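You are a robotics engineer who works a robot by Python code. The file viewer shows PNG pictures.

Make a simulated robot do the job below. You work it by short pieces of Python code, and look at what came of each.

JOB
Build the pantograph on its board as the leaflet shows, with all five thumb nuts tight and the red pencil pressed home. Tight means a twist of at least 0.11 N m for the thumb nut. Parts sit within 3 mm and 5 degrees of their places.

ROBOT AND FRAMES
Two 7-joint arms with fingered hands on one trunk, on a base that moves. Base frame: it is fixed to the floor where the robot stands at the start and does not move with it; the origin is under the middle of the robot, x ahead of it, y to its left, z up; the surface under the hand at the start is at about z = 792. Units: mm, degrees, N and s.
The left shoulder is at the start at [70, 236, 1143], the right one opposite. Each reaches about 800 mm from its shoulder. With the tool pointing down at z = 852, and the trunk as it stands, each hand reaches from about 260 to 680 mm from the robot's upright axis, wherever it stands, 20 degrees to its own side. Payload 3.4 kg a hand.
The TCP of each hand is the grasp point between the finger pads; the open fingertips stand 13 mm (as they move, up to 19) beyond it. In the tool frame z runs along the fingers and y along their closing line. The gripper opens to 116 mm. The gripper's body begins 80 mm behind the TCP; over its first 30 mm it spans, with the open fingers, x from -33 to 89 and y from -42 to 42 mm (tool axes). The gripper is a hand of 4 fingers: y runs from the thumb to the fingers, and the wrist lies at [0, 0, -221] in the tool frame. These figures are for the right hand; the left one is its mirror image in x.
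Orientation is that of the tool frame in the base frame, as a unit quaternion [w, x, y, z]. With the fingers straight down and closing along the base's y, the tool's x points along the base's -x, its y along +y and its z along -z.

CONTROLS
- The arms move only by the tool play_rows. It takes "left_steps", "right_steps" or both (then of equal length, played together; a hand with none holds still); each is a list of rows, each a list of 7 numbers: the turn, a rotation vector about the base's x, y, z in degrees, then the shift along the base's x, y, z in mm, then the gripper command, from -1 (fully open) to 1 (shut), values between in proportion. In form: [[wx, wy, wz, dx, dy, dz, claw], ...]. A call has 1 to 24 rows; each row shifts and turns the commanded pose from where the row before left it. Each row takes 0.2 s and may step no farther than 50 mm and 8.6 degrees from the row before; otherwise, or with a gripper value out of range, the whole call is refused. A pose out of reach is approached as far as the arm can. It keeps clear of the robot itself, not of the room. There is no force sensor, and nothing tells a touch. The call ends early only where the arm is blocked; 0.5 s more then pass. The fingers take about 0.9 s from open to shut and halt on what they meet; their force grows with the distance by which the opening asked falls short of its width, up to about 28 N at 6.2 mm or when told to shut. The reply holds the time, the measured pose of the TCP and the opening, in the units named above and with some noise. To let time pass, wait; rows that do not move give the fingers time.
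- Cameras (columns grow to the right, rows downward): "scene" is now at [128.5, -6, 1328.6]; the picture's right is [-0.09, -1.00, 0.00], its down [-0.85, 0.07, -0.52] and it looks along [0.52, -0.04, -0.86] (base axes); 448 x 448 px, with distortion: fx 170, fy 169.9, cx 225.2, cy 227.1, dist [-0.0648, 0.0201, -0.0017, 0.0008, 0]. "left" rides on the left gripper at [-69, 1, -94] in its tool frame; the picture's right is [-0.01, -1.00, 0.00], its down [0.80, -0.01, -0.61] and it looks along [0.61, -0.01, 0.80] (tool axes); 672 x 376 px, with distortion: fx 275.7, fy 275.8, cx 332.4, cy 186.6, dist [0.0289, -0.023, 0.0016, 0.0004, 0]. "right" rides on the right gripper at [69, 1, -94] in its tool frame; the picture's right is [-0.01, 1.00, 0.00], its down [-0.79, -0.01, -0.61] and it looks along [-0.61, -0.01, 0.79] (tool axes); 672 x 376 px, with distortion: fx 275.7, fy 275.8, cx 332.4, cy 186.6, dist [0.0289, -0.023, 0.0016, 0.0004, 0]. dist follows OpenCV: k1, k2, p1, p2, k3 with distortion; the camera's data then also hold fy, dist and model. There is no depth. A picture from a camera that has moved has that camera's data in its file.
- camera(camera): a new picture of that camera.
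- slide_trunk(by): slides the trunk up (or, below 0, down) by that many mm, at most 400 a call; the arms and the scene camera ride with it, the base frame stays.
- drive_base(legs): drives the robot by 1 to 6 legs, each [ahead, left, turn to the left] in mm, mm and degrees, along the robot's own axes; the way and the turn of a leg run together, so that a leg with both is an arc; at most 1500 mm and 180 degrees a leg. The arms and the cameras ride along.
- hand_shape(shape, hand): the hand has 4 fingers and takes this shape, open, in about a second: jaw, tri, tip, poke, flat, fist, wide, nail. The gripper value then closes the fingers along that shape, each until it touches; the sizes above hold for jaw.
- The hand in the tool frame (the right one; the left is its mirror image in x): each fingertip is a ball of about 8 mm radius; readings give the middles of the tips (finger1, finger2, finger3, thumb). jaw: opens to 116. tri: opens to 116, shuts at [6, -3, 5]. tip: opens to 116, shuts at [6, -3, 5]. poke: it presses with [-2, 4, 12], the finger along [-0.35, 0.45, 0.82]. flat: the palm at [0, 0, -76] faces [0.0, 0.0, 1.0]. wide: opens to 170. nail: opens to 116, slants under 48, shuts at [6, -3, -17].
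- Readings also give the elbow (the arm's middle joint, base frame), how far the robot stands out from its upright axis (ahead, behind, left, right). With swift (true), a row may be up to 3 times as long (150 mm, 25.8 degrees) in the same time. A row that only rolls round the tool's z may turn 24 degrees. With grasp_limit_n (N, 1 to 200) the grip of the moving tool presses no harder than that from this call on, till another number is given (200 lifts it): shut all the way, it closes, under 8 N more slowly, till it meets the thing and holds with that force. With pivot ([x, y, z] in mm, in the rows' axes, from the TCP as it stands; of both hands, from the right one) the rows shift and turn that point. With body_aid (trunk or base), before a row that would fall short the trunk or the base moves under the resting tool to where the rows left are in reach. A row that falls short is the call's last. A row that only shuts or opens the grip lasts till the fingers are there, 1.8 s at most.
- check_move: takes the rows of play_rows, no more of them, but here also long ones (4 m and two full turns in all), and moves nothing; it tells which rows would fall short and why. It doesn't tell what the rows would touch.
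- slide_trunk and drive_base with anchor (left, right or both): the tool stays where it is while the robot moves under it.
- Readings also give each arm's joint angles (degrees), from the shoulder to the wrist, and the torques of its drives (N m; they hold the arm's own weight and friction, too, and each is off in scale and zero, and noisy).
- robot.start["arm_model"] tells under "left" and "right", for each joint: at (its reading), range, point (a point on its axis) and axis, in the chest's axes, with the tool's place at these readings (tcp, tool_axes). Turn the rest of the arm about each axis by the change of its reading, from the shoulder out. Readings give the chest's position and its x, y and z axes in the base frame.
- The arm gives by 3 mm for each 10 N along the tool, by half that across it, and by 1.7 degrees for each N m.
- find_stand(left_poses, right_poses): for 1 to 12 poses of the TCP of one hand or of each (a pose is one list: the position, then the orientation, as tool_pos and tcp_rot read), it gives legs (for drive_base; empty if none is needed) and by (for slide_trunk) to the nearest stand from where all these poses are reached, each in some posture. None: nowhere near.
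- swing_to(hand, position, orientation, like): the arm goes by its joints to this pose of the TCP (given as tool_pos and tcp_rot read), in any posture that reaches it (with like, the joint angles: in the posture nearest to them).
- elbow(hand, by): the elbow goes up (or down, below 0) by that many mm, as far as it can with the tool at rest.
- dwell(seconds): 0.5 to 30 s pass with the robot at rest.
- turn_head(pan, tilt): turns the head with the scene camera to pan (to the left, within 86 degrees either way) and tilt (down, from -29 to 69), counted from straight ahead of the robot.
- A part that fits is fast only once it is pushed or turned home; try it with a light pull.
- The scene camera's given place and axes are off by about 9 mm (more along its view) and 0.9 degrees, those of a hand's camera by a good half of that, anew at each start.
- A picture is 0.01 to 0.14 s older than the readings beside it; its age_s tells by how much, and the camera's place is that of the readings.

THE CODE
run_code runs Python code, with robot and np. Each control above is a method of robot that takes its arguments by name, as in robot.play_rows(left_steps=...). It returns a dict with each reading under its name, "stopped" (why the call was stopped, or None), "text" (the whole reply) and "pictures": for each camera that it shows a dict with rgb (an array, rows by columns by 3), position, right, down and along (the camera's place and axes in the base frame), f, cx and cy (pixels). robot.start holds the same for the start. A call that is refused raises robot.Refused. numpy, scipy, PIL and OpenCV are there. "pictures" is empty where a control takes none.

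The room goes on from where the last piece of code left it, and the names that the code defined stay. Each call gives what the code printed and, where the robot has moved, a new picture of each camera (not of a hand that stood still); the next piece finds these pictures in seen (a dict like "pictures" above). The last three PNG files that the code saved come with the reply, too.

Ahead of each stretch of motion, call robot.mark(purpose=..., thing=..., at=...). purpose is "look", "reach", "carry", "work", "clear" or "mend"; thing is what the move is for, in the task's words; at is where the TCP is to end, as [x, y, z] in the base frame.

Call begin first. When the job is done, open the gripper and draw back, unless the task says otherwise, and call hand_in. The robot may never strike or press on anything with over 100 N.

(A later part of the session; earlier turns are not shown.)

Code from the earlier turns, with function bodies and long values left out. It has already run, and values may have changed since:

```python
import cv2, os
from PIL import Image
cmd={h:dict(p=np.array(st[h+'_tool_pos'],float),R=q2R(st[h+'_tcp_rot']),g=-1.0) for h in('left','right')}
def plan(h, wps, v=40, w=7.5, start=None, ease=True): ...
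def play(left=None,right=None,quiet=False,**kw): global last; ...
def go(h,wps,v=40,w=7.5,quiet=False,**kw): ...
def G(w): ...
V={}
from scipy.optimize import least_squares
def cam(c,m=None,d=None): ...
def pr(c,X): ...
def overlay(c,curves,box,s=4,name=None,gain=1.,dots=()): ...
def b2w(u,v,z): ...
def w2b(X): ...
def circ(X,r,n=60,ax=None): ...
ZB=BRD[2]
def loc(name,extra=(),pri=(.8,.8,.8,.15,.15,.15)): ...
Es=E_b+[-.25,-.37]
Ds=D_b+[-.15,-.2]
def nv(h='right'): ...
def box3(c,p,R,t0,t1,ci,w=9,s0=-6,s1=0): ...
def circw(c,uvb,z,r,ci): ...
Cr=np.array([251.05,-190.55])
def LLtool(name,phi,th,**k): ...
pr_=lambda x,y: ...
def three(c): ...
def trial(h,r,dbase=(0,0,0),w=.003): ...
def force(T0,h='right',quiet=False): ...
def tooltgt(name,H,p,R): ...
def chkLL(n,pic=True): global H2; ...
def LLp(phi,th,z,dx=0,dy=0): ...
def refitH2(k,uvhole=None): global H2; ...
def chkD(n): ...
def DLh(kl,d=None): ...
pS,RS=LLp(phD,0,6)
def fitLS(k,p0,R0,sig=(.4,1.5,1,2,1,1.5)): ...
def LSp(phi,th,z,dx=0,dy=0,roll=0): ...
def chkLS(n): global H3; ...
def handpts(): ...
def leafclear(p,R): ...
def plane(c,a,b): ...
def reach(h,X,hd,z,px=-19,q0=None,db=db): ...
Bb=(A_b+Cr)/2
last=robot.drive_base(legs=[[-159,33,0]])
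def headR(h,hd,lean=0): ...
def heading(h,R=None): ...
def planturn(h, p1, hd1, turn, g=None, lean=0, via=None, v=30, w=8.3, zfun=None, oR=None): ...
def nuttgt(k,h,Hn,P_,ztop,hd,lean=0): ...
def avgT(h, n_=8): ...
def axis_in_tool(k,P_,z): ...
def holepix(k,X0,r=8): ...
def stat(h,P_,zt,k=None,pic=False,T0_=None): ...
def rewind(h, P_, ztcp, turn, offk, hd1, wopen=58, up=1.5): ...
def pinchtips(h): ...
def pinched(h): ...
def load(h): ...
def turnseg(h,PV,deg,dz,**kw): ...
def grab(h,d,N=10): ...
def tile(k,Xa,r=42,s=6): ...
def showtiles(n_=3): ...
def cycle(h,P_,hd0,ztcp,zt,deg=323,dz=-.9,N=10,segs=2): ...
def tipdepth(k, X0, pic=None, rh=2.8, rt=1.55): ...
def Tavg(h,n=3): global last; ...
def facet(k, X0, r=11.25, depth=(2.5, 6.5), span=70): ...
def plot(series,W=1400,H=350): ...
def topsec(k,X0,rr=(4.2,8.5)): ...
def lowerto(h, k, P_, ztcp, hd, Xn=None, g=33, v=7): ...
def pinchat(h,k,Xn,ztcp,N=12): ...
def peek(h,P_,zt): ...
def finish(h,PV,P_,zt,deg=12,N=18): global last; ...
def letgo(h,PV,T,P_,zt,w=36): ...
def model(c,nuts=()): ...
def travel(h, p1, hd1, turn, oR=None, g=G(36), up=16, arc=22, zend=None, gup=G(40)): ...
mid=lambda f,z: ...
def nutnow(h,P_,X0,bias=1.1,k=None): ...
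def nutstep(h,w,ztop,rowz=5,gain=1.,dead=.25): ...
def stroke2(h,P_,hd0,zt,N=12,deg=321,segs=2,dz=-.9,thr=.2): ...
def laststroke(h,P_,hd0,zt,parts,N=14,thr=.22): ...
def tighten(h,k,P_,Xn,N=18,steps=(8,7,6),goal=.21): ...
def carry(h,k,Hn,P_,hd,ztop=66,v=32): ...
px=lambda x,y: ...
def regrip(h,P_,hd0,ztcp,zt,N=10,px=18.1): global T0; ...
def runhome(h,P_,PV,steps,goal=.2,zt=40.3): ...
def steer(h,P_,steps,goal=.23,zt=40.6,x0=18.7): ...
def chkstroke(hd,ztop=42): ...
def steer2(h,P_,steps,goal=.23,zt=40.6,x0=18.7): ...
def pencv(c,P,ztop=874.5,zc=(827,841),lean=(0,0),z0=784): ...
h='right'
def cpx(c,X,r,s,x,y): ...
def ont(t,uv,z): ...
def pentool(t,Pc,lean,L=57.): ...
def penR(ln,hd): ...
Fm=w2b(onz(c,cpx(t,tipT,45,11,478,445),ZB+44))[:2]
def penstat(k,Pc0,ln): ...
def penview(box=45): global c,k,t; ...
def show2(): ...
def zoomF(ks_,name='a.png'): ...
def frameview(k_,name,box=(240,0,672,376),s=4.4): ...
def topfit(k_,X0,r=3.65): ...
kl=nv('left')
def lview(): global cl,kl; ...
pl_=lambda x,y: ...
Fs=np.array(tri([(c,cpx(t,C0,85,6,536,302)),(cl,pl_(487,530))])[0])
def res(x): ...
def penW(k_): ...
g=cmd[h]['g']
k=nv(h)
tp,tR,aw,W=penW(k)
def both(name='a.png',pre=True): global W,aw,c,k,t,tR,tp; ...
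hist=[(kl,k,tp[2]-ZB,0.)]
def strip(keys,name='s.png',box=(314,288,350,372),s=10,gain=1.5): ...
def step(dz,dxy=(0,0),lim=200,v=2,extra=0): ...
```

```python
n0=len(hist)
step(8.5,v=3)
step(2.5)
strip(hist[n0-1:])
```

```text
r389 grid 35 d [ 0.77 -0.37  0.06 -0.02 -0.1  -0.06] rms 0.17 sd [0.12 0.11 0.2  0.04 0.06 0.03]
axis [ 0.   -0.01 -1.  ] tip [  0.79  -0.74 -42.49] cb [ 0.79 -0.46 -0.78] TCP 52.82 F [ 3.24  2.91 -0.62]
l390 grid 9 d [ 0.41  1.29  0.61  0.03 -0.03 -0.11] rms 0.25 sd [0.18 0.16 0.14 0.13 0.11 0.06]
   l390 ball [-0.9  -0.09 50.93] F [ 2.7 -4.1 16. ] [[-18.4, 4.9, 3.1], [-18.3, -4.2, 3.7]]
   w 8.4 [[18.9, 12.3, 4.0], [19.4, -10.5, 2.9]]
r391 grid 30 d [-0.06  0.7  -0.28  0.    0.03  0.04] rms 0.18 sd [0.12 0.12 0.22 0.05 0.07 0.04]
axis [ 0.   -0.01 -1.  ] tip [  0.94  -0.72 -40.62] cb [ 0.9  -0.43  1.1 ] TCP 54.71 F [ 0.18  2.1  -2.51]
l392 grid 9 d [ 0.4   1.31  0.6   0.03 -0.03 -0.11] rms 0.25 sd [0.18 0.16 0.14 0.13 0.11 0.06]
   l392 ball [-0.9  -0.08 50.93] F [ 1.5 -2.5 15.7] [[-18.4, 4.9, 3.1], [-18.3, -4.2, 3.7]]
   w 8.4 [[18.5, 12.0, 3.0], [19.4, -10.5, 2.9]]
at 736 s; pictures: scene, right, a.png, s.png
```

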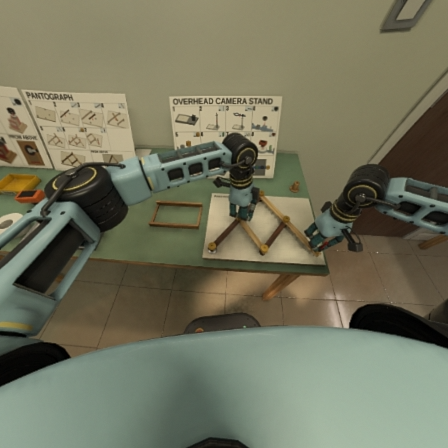

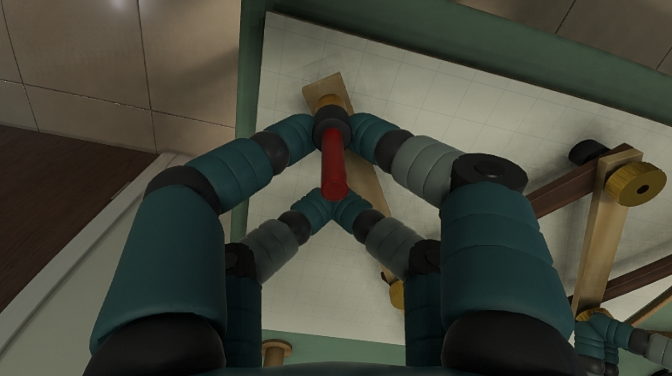

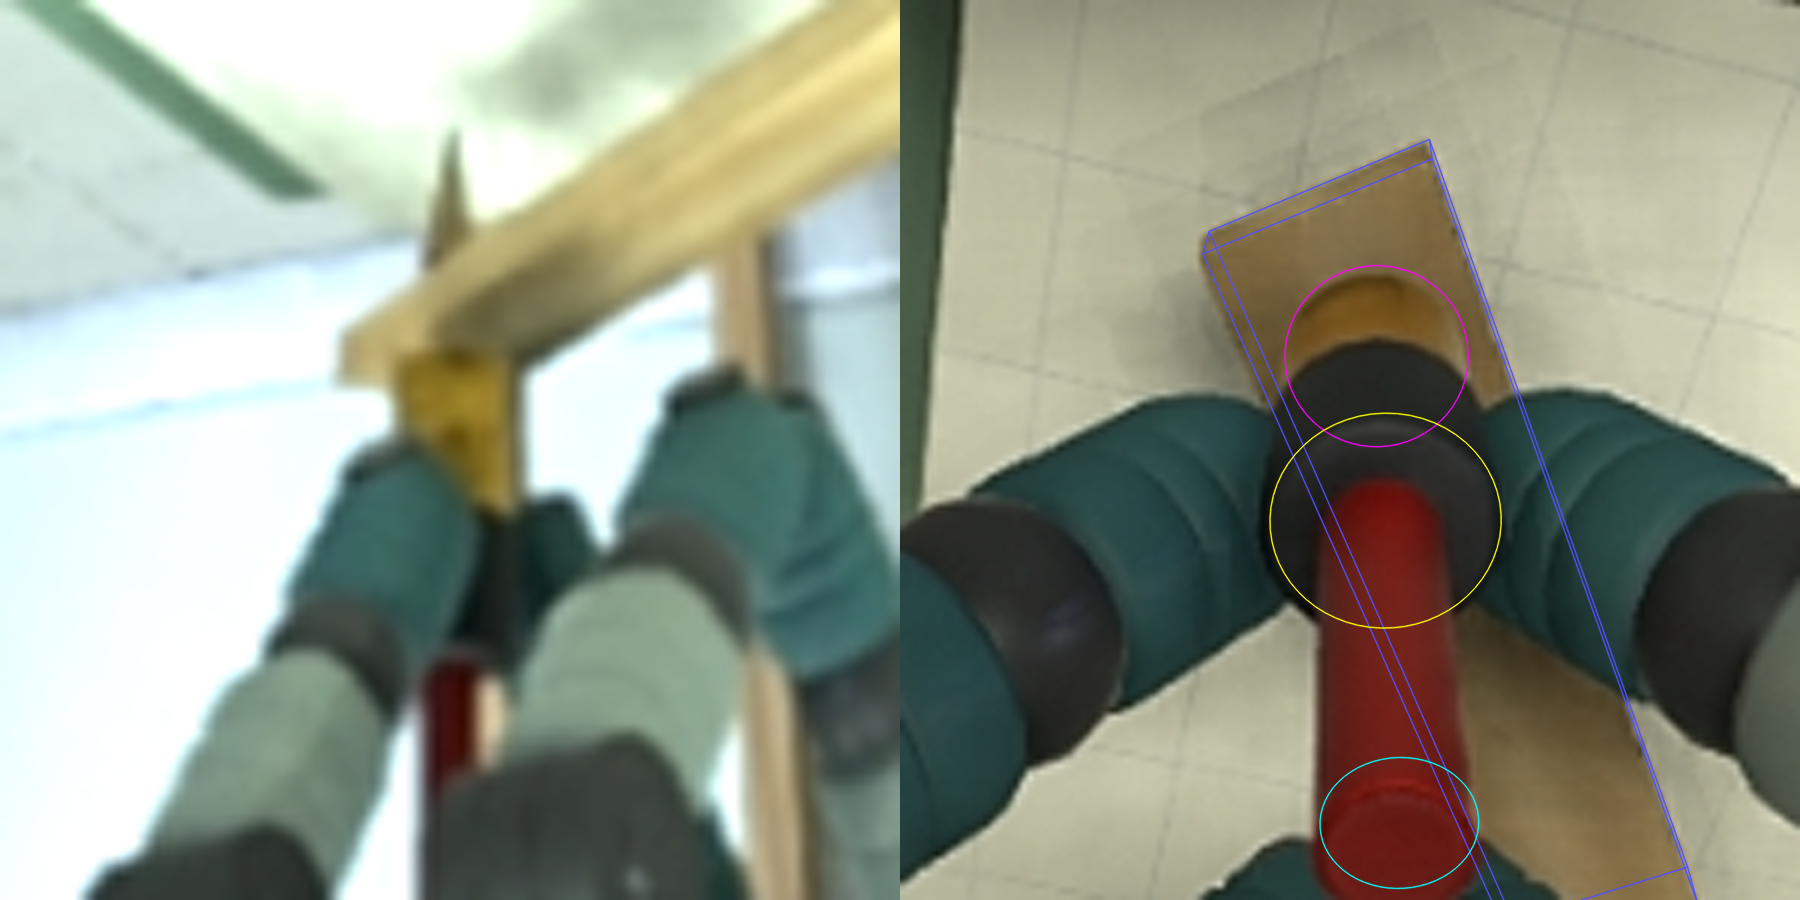

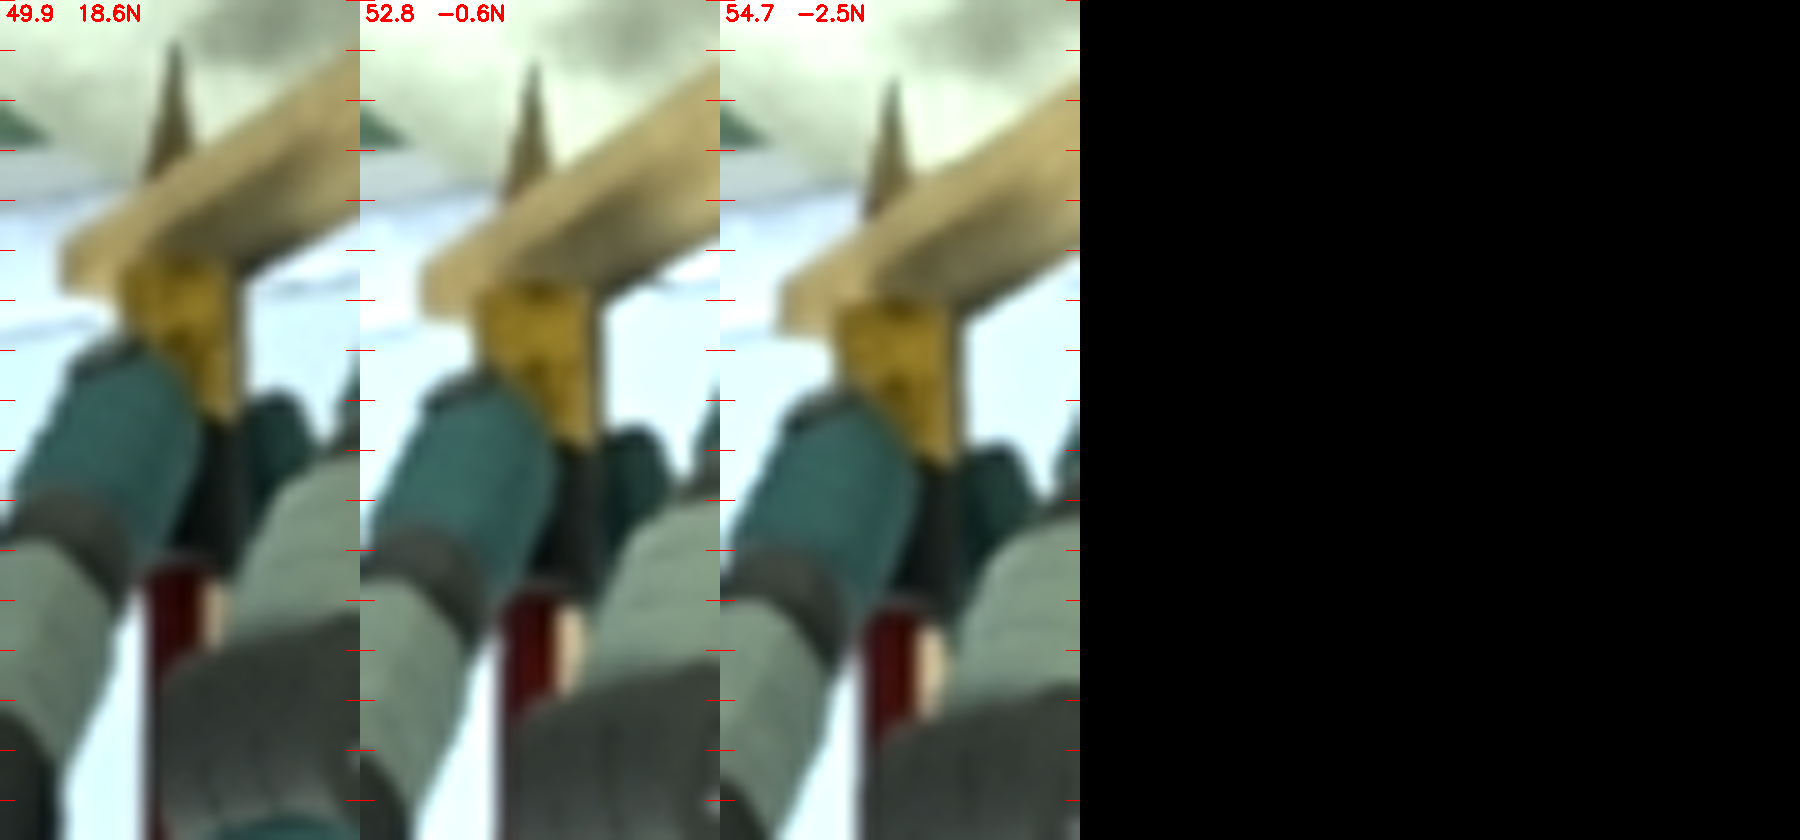

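```python
print([(a,b,round(z,1),round(f,1)) for a,b,z,f in hist])
def cw(c_,P,z,r): return pr(c_,circ(np.r_[P[:2],z],r))
ims=[]
for key,zs,zc in ((hist[0][0],43.2,47.0),(hist[1][0],43.2,43.8),(hist[6][0],42.6,42.6),(hist[-1][0],47,47)):
    c_=cam(key);print(key,c_['position'] if 'position' in c_ else c_.keys())
    P=Fs+[0.7,-0.3,0]
    cv=[(cw(c_,P,ZB+zs,7),3),(cw(c_,P,ZB+zs-15,7),3),(cw(c_,P,ZB+zc,7.1),1),(cw(c_,P,ZB+zc+14,7.1),1),(pr(c_,np.r_[P[:2],ZB]),0)]
    ims.append(np.vstack([overlay(c_,cv,(318,288,344,352),16,gain=2.2)]))
Image.fromarray(np.hstack(ims)).save('a.png')
Image.fromarray(np.hstack([overlay(V[key],[],(318,308,344,352),18,gain=4) for key in (hist[0][0],hist[1][0],hist[6][0],hist[-1][0])])).save('b.png')
```

```text
[('l376', 'r375', np.float64(57.4), 0.0), ('l378', 'r377', np.float64(54.2), np.float64(-0.7)), ('l380', 'r379', np.float64(52.2), np.float64(3.2)), ('l382', 'r381', np.float64(51.1), np.float64(5.7)), ('l384', 'r383', np.float64(50.8), np.float64(6.2)), ('l386', 'r385', np.float64(50.2), np.float64(13.1)), ('l388', 'r387', np.float64(49.9), np.float64(18.6)), ('l390', 'r389', np.float64(52.8), np.float64(-0.6)), ('l392', 'r391', np.float64(54.7), np.float64(-2.5))]
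l376 [451.99 -96.18 930.59]
l378 [452.01 -96.16 930.58]
l388 [451.84 -95.93 930.51]
l392 [452.12 -96.14 930.46]
at 736 s; pictures: a.png, b.png
```

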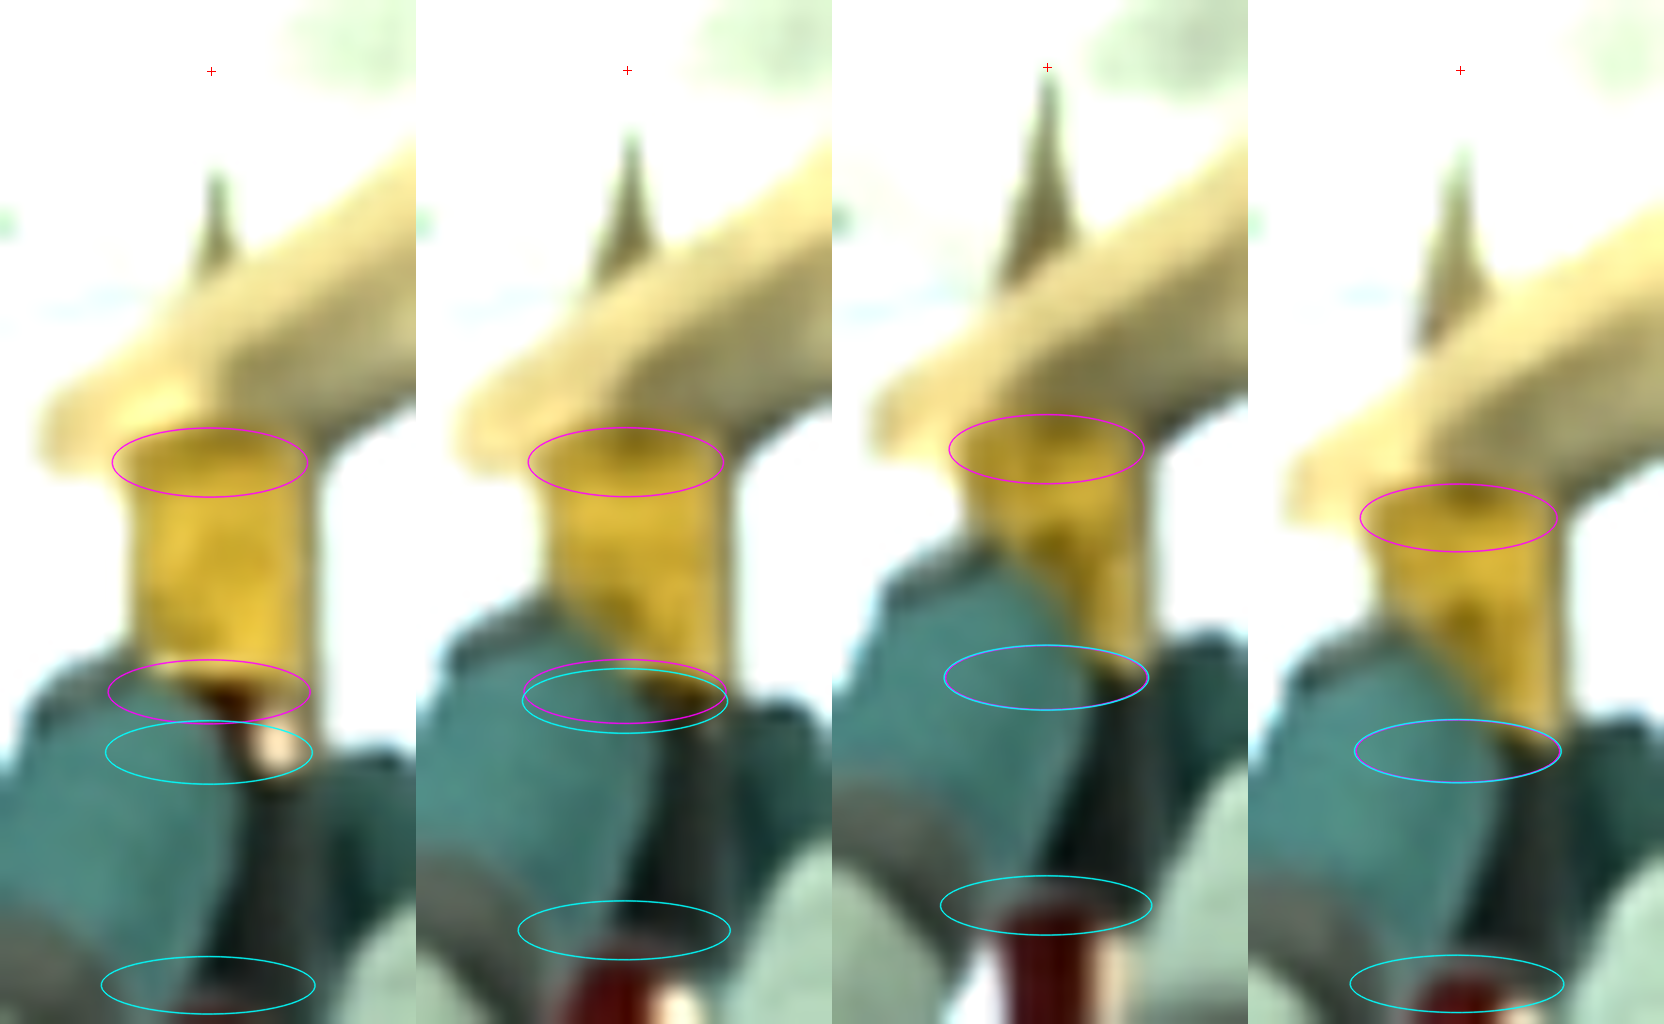

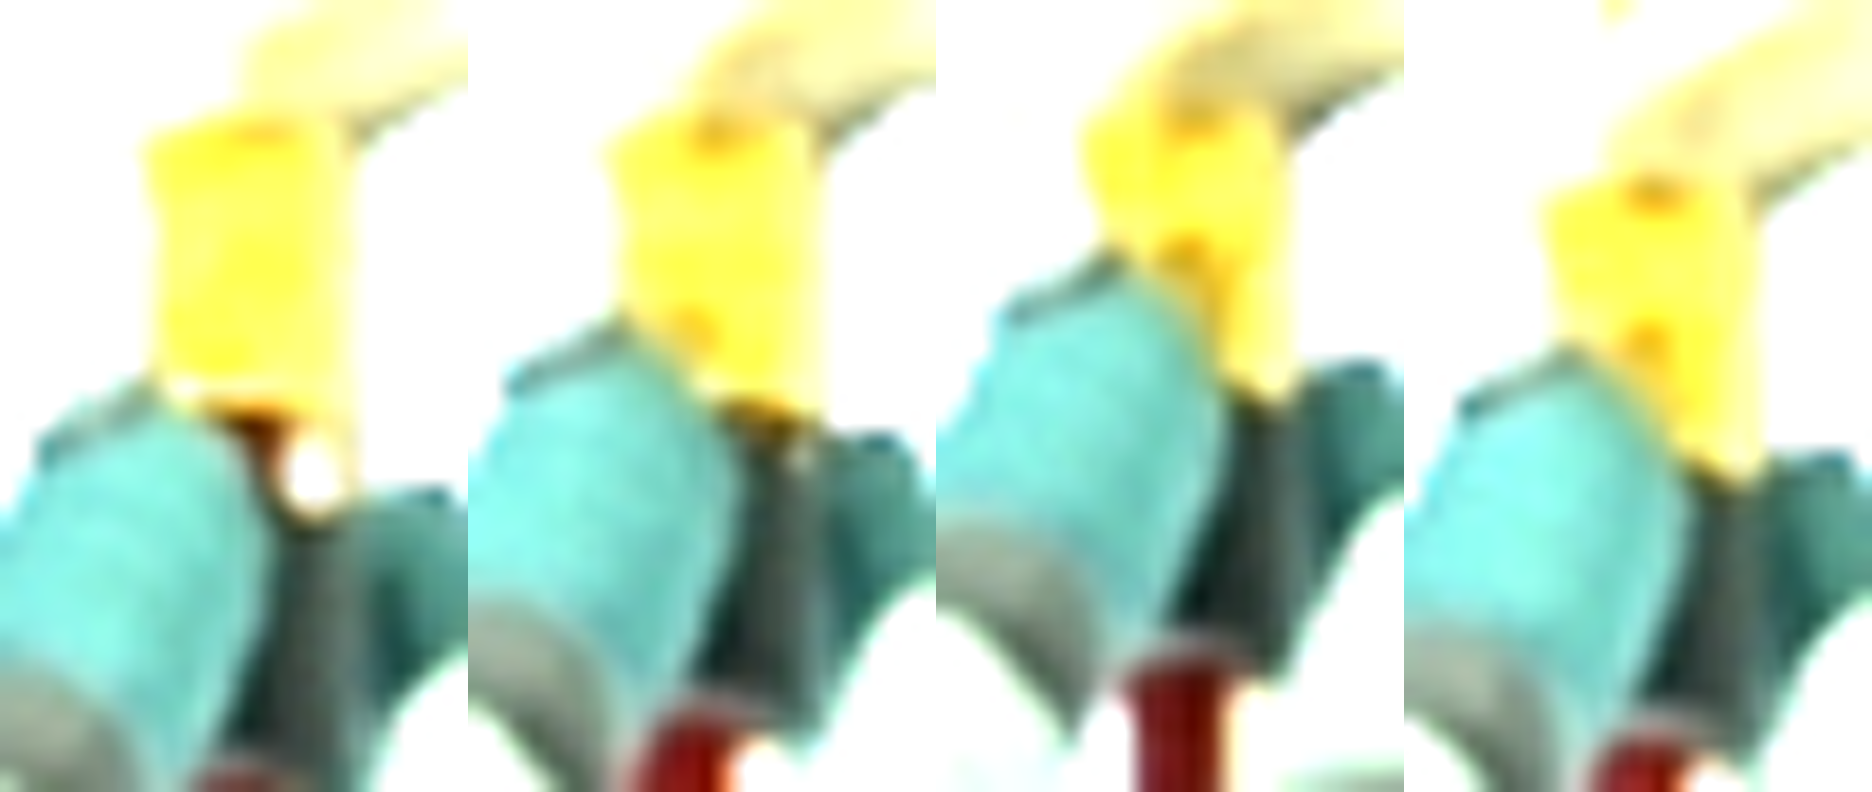

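```python
from scipy import ndimage as ndi
def reg(k0,k1,box,chan=None,init=0.):
    x0,y0,x1,y1=box
    A=V[k0]['rgb'].astype('f8');B=V[k1]['rgb'].astype('f8')
    yy,xx=np.mgrid[y0:y1,x0:x1].astype('f8');a=A[y0:y1,x0:x1]
    def f(p):
        b=np.stack([ndi.map_coordinates(B[...,i],[yy+p[1],xx+p[0]],order=3) for i in range(3)],-1)
        return (b*p[2]-a).ravel()
    best=None
    for i0 in (init-2,init,init+2):
        s=least_squares(f,[0,i0,1.],loss='soft_l1',f_scale=8,diff_step=None,x_scale=[1,1,.1])
        if best is None or s.cost<best.cost: best=s
    return best.x[:2]
k0='l384'
for kl_,k_,z_,f_ in hist:
    bg=reg(k0,kl_,(296,294,316,306));bar=reg(k0,kl_,(319,309,326,320));tip=reg(k0,kl_,(327,290,336,302),init=z_-51);top=reg(k0,kl_,(330,341,334,348),init=z_-51)
    print(kl_,'%.1f %.1fN'%(z_,f_),'bg',bg.round(2),'bar',(bar-bg).round(2),'tip',(tip-bg).round(2),'collar top',(top-bg).round(2))
```

```text
l376 57.4 0.0N bg [-0.03  0.13] bar [0.14 0.52] tip [0.3  2.14] collar top [-0.54  6.43]
l378 54.2 -0.7N bg [-0.05  0.11] bar [0.11 0.4 ] tip [0.17 1.16] collar top [-0.99  2.93]
l380 52.2 3.2N bg [-0.03  0.09] bar [-0.23  0.16] tip [0.03 0.38] collar top [-0.88  0.93]
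l382 51.1 5.7N bg [-0.03  0.04] bar [-0.09  0.13] tip [-0.14  0.05] collar top [-0.4   0.22]
l384 50.8 6.2N bg [ 0. -0.] bar [-0. -0.] tip [-0.  0.] collar top [-0.  0.]
l386 50.2 13.1N bg [ 0.21 -0.01] bar [-0.19 -0.16] tip [-0.19 -0.16] collar top [-0.09 -0.15]
l388 49.9 18.6N bg [ 0.2  -0.01] bar [-0.09 -0.16] tip [-0.12 -0.15] collar top [-0.04 -0.13]
l390 52.8 -0.6N bg [-0.08  0.17] bar [0.03 2.34] tip [-0.09  1.44] collar top [-0.24  2.33]
l392 54.7 -2.5N bg [-0.07  0.1 ] bar [-0.13  4.24] tip [-0.17  2.63] collar top [-0.1   4.12]
at 736 s; pictures: none, as the robot has not moved
```

```python
p0=cmd[h]['p'].copy();tpr=np.array(last['right_tool_pos'])
robot.mark(purpose='work',thing='red pencil',at=[float(x) for x in tpr+[0,0,-3.8]])
go(h,[(p0+[0,0,-4.3],None,g,2.2)],grasp_limit_n=200)
print(load(h)[:3])
robot.mark(purpose='clear',thing='red pencil',at=[float(x) for x in tpr+[0,0,75]])
p1=cmd[h]['p'].copy()
play(right=[[0,0,0,0,0,0,G(44)]])
print(last['right_fingertips'])
both('a.png');
```

```text
right t 737.1 pos [ 282.3 -369.5  842.1] err [ 2.71  1.98 10.36] rerr [-0.47 -0.05 -0.37] w 8.4 J [ 66.   88.1 -76.8 133.9 -96.5  84.5 131.3] T [5.55, 4.71, 6.62, 0.5, -0.05, 0.02, 0.07] stop None
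[-0.43  0.3   1.02]
right t 738.2 pos [ 282.2 -369.6  842. ] err [ 2.61  1.88 10.26] rerr [-0.47 -0.05 -0.37] w 43.7 J [ 66.   88.1 -76.8 133.9 -96.5  84.4 131.3] T [6.13, 5.24, 6.38, 0.86, 0.02, 0.09, 0.07] stop None
[[19.2, 29.5, 3.3], [-19.2, 29.5, 4.6], [-18.8, -29.2, 5.4], [19.2, -29.9, 4.1]]
r393 grid 37 d [-0.04  0.22  0.23  0.02  0.07  0.01] rms 0.27 sd [0.15 0.12 0.19 0.04 0.06 0.04]
axis [ 0.   -0.01 -1.  ] tip [  0.21  -0.26 -44.  ] cb [ 0.2   0.03 -2.29] TCP 51.32 F [ 2.32  1.3  -0.19]
l394 grid 9 d [ 0.44  1.31  0.56  0.03 -0.03 -0.11] rms 0.25 sd [0.18 0.16 0.14 0.13 0.11 0.06]
   l394 ball [-0.9  -0.07 50.89] F [ 1.9 -2.9 15.9] [[-18.4, 4.9, 3.1], [-18.3, -4.2, 3.7]]
at 738 s; pictures: scene, right, a.png
```

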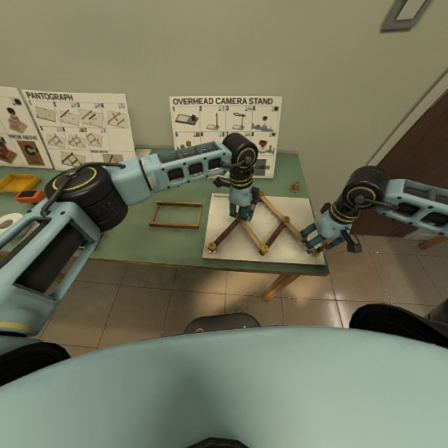

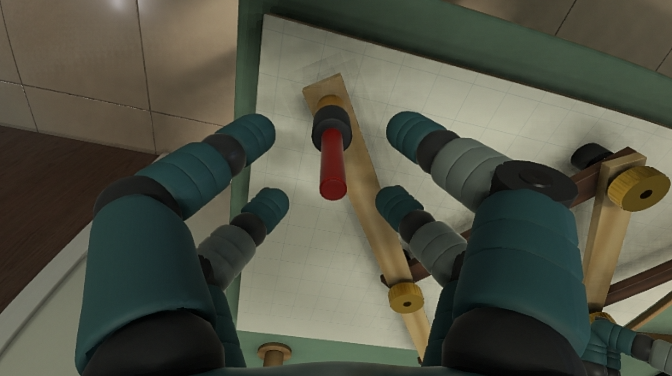

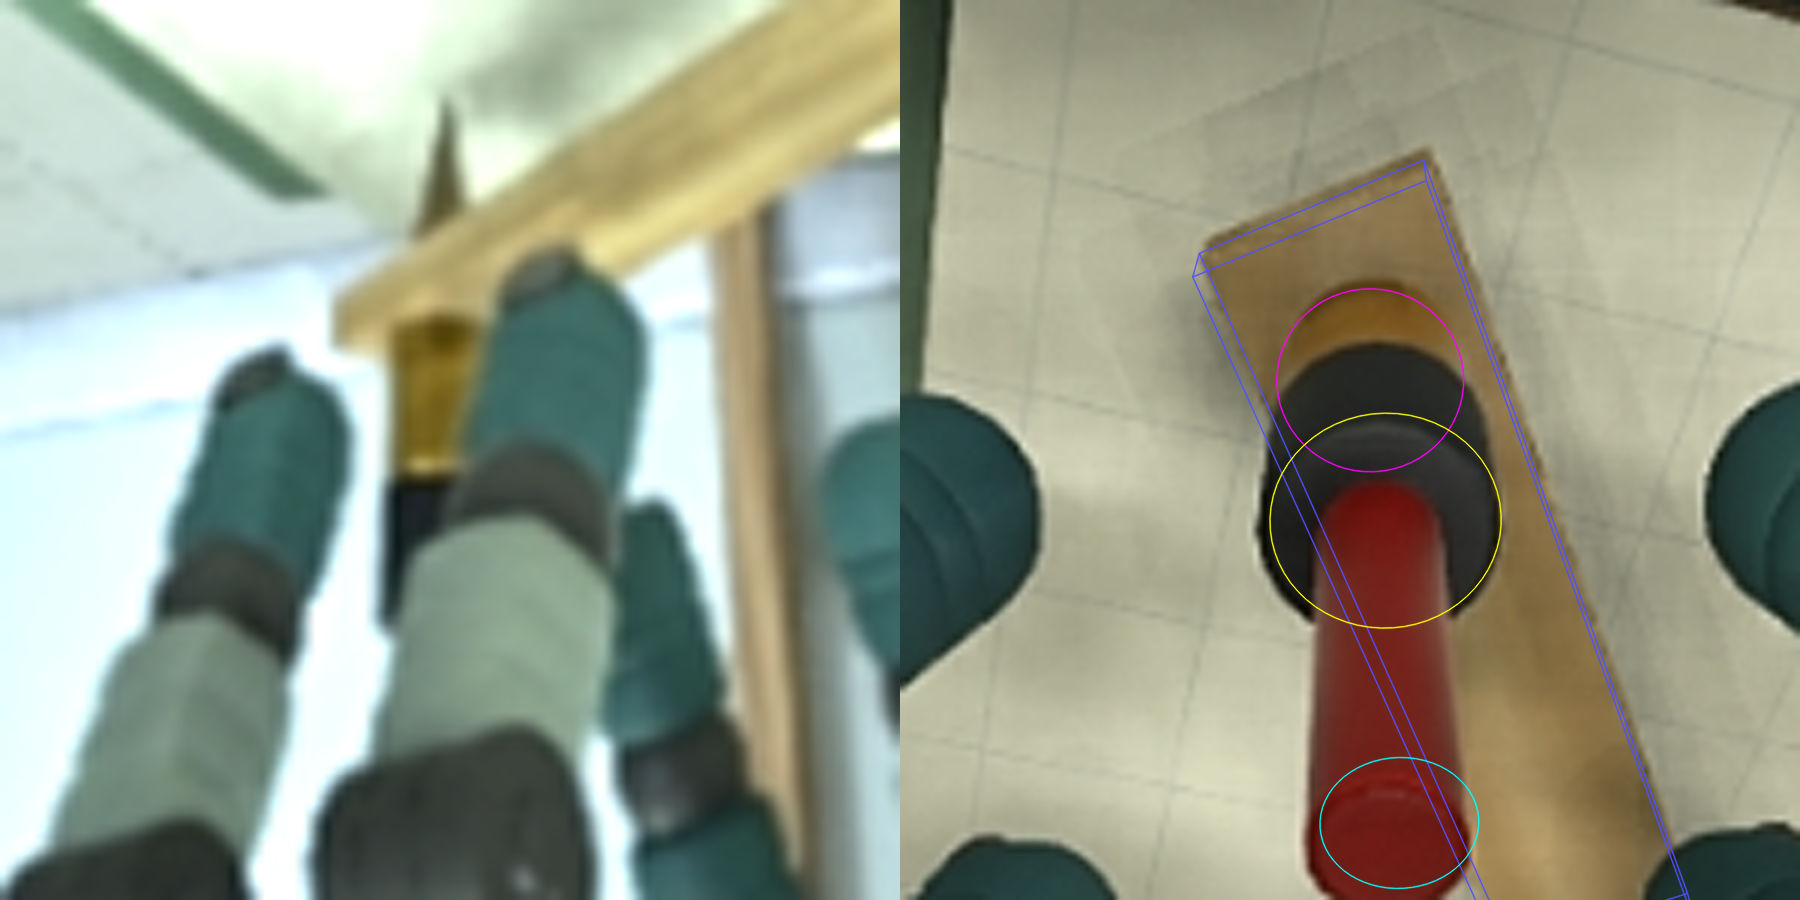

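```python
p1=cmd[h]['p'].copy()
go(h,[(p1+[0,0,20],None,G(50),10),(p1+[0,0,95],None,G(70),25)])
k=nv(h);loc(k);lview()
Image.fromarray(np.hstack([overlay(V[kl],[],(306,284,356,376),10,gain=1.3),overlay(V[kl],[],(316,314,346,352),24,gain=1.6)[:912].copy() if False else np.pad(overlay(V[kl],[],(316,314,346,352),24,gain=1.6),((0,8),(0,0),(0,0)))])).save('a.png')
```

```text
right t 739.7 pos [ 282.1 -368.8  937.7] err [ 2.51  2.68 10.96] rerr [-0.46 -0.17 -0.37] w 69.0 J [ 74.9  88.1 -65.2 134.3 -82.   98.9 132. ] T [6.46, 3.28, 6.94, -0.87, 0.11, 0.14, 0.06] stop None
r395 grid 55 d [ 0.17  0.43  0.02 -0.03  0.05 -0.  ] rms 0.18 sd [0.22 0.18 0.27 0.06 0.08 0.03]
l396 grid 9 d [ 0.44  1.32  0.57  0.02 -0.03 -0.12] rms 0.25 sd [0.18 0.16 0.14 0.13 0.11 0.06]
   l396 ball [-0.9  -0.07 50.89] F [ 2.8 -3.6 15.5] [[-18.4, 4.9, 3.1], [-18.3, -4.2, 3.7]]
at 740 s; pictures: scene, right, a.png
```

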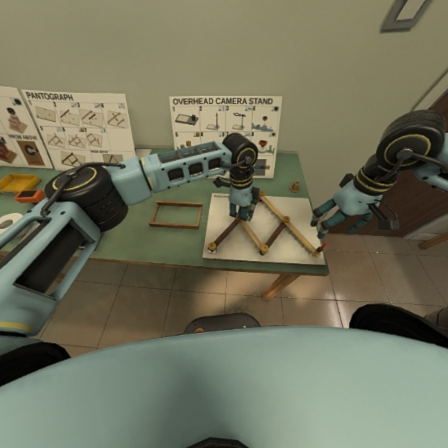

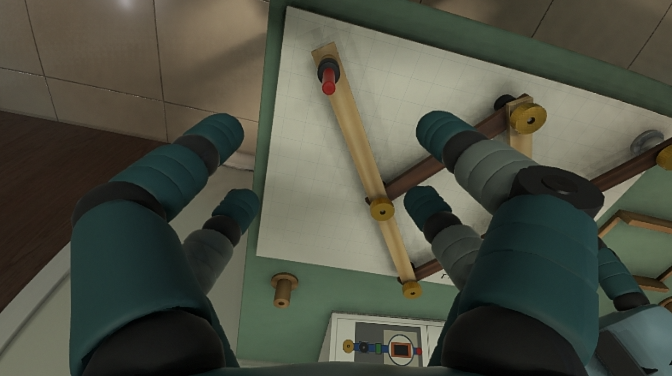

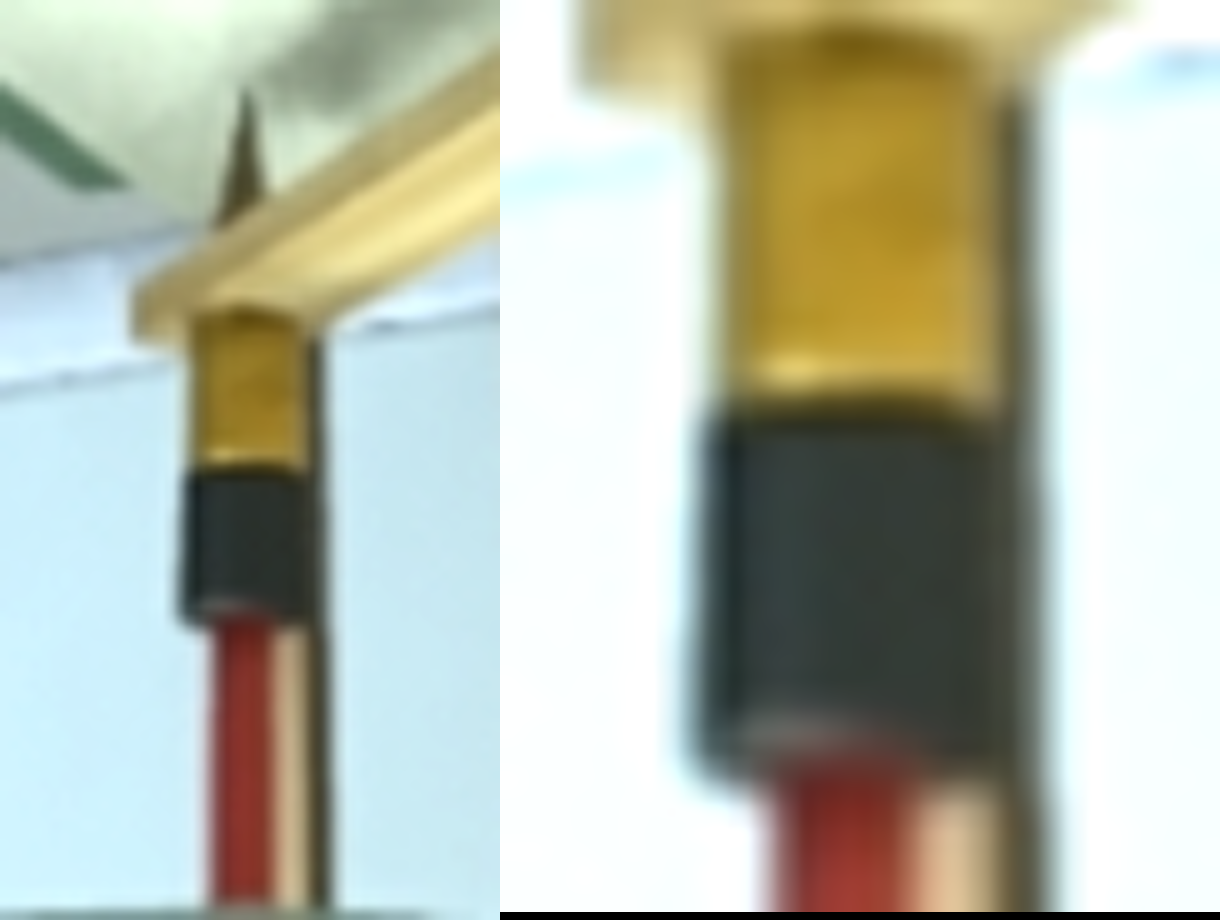

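```python
for kl_ in ('l371','l374','l376','l384','l388','l394',kl):
    k0='l371'
    bg=reg(k0,kl_,(296,294,316,306));bar=reg(k0,kl_,(319,309,326,320));bar2=reg(k0,kl_,(340,292,352,314))
    print(kl_,'bg',bg.round(2),'bar end',(bar-bg).round(2),'bar',(bar2-bg).round(2))
np.set_printoptions(linewidth=200)
for kl_ in ('l371','l374',kl):
    im=V[kl_]['rgb'].astype(int)
    print(kl_,'R',im[311:338,328:332,0].mean(1).round().astype(int))
for kl_ in ('l388',kl):
    im=V[kl_]['rgb'].astype(int)
    print(kl_,'tip',im[288:302,328:334,1].min(1))
frameview(k,'a.png')
```

```text
l371 bg [0. 0.] bar end [-0. -0.] bar [-0.  0.]
l374 bg [-0.01  0.04] bar end [-0.06 -0.07] bar [ 0.57 -0.46]
l376 bg [0.09 0.01] bar end [0.74 0.04] bar [ 6.28 -3.71]
l384 bg [ 0.06 -0.16] bar end [ 0.78 -0.49] bar [ 6.21 -4.13]
l388 bg [ 0.24 -0.19] bar end [ 0.65 -0.6 ] bar [ 6.2  -4.28]
l394 bg [0.08 0.04] bar end [-0.06 -0.18] bar [ 5.01 -2.98]
l396 bg [-0.04  0.04] bar end [ 0.07 -0.1 ] bar [ 3.56 -2.29]
l371 R [138 147 146 120  88  82  94 104 111 114 114 113 114 116 118 118 116 122 141 134  74  79 127 146 146 144 144]
l374 R [143 149 146 114  85  85  96 106 114 117 116 114 116 118 120 120 119 129 147 114  80  79  93 102 109 114 100]
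l396 R [144 152 151 116  84  82  94 104 111 114 114 111 112 114 116 116 116 123 126  70  34  34  33  32  32  32  32]
l388 tip [150 142 131 128 114  93  84  79  75  71  66  60  55  52]
l396 tip [167 154 138 128 130 117 100  89  81  69  63  62  59  56]
at 740 s; pictures: a.png
```

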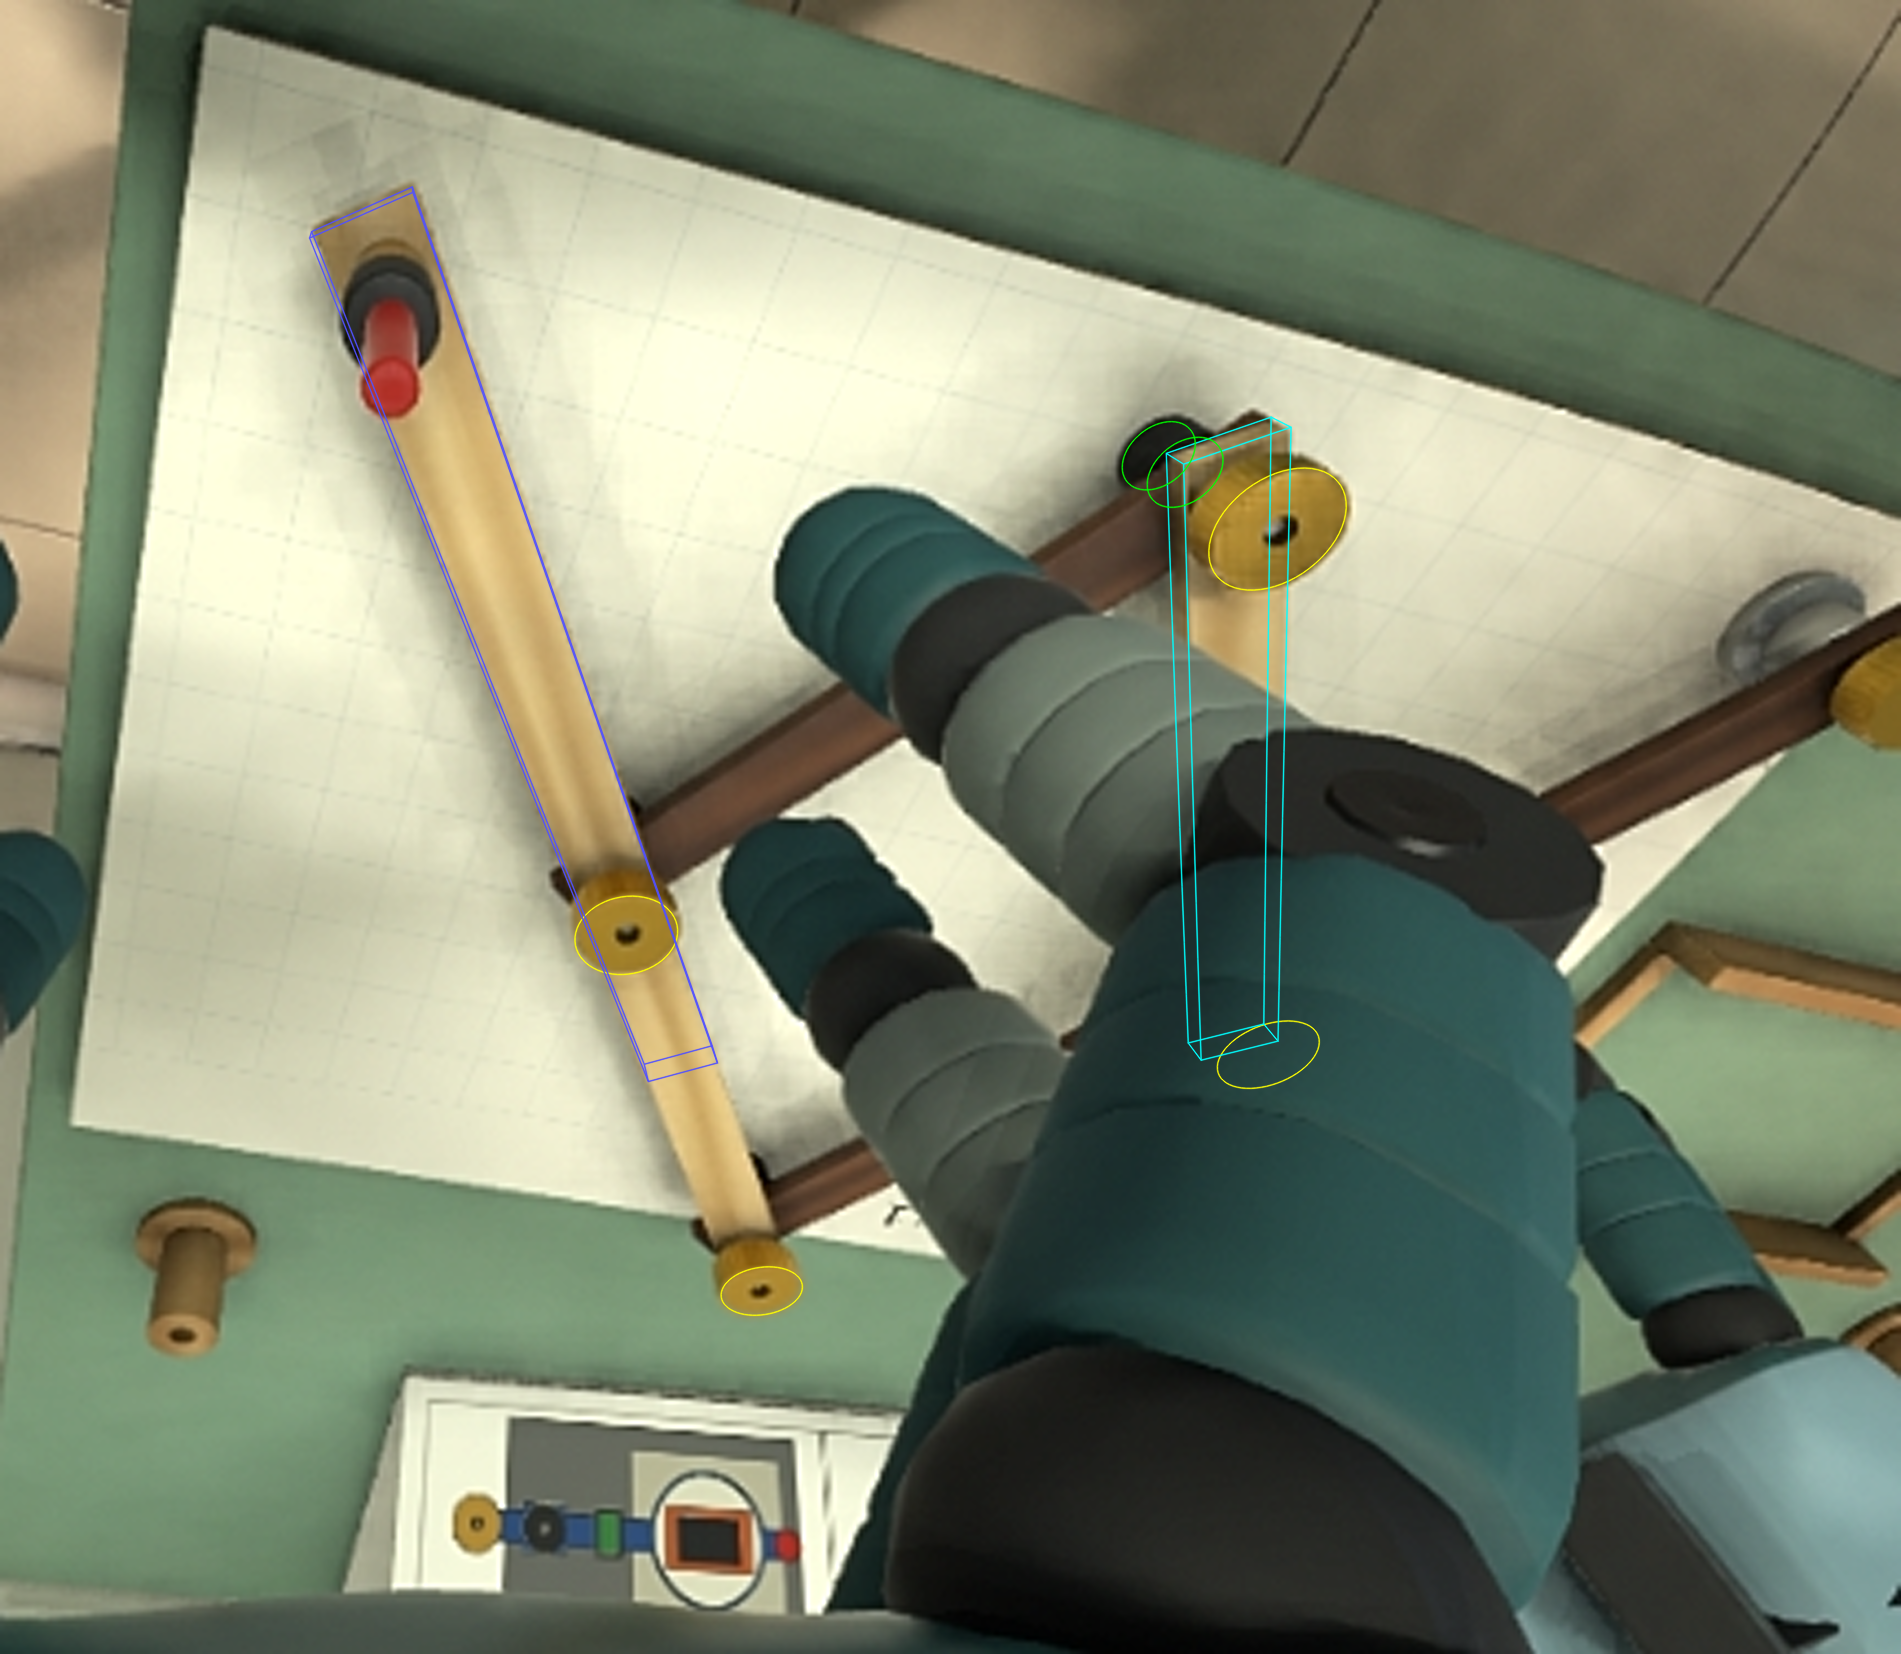

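```python
pl=cmd['left']['p'].copy();pr_=cmd['right']['p'].copy()
L=plan('left',[(pl+[0,0,10],None,1.0,5),(pl+[0,0,55],None,G(20),15),(pl+[-20,50,120],None,G(60),30),(np.array([340,40,985.]),None,-1,35)])
Rr=[[0,0,0,0,0,0,cmd['right']['g']]]*2+plan('right',[(pr_+[15,-15,45],None,-1,8)])
n=max(len(L),len(Rr));Rr+= [[0,0,0,0,0,0,-1]]*(n-len(Rr));L+=[[0,0,0,0,0,0,-1]]*(n-len(L))
print(n,robot.check_move(left_steps=L,right_steps=Rr)['text'])
```

```text
13 every row is in reach
left fingertips at the last pose, as now bent (base frame): [[347.0, 59.0, 984.0], [325.0, 29.0, 989.0], [334.0, 22.0, 989.0], [354.0, 53.0, 983.0]]
right fingertips at the last pose, as now bent (base frame): [[275.0, -344.0, 979.0], [313.0, -340.0, 977.0], [320.0, -426.0, 976.0], [282.0, -429.0, 978.0]]
at 740 s; pictures: scene
```

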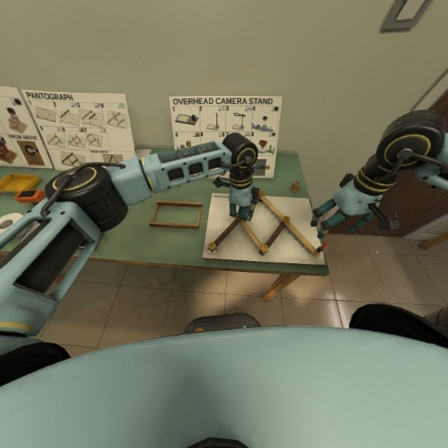

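```python
robot.mark(purpose='clear',thing='thumb nut',at=[340.,40.,990.])
play(left=L,right=Rr,grasp_limit_n=200)
k=nv('right');loc(k)
kl=nv('left')
try: loc(kl)
except Exception as e: print(e)
def allview(k_,name,box,s):
    c_=cam(k_);Ab=w2b(np.array([316,-54,ZB]))[:2]
    cv=[circw(c_,P_,ZB+z_,11.25,2) for P_,z_ in((Cr,40.3),(Bb,40.3),(Ds,40.3),(Es,40.3),(Ab,34.3))]+box3(c_,b2w(Fm[0],Fm[1],ZB+28),RS,-12,292,5)
    Image.fromarray(overlay(c_,cv,box,s,gain=1.4)).save(name)
allview(k,'a.png',(200,0,672,376),4)
allview(kl,'b.png',(100,0,572,376),4)
sc=robot.camera(camera='scene')['pictures']['scene']['rgb']
Image.fromarray(cv2.resize(sc[150:300,130:360],None,fx=8,fy=8,interpolation=cv2.INTER_CUBIC)).save('c.png')
```

```text
left t 743.1 pos [341.1  42.6 989.1] err [1.1 2.6 4.1] rerr [ 0.44 -0.17 -0.5 ] w 115.6 J [ 90.7  42.9 -73.8 114.4 -74.9  98.3  38.8] T [9.54, -0.2, 6.09, -0.12, 0.17, -0.13, -0.02] stop None
right t 743.1 pos [ 299.4 -386.4  982.5] err [ 4.81  0.08 10.76] rerr [-0.48  0.18 -0.25] w 115.9 J [ 78.9  85.6 -60.4 127.8 -77.6 106.8 129.1] T [6.68, 3.2, 6.86, -0.54, 0.16, 0.06, 0.11] stop None
r397 grid 70 d [-0.2   0.67 -0.29  0.05  0.01 -0.02] rms 0.18 sd [0.3  0.23 0.29 0.06 0.09 0.03]
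l398 grid 12 d [ 0.49 -0.09  0.01 -0.02 -0.05 -0.01] rms 0.15 sd [0.49 0.54 0.59 0.12 0.11 0.1 ]
at 743 s; pictures: scene, right, left, a.png, b.png, c.png
```

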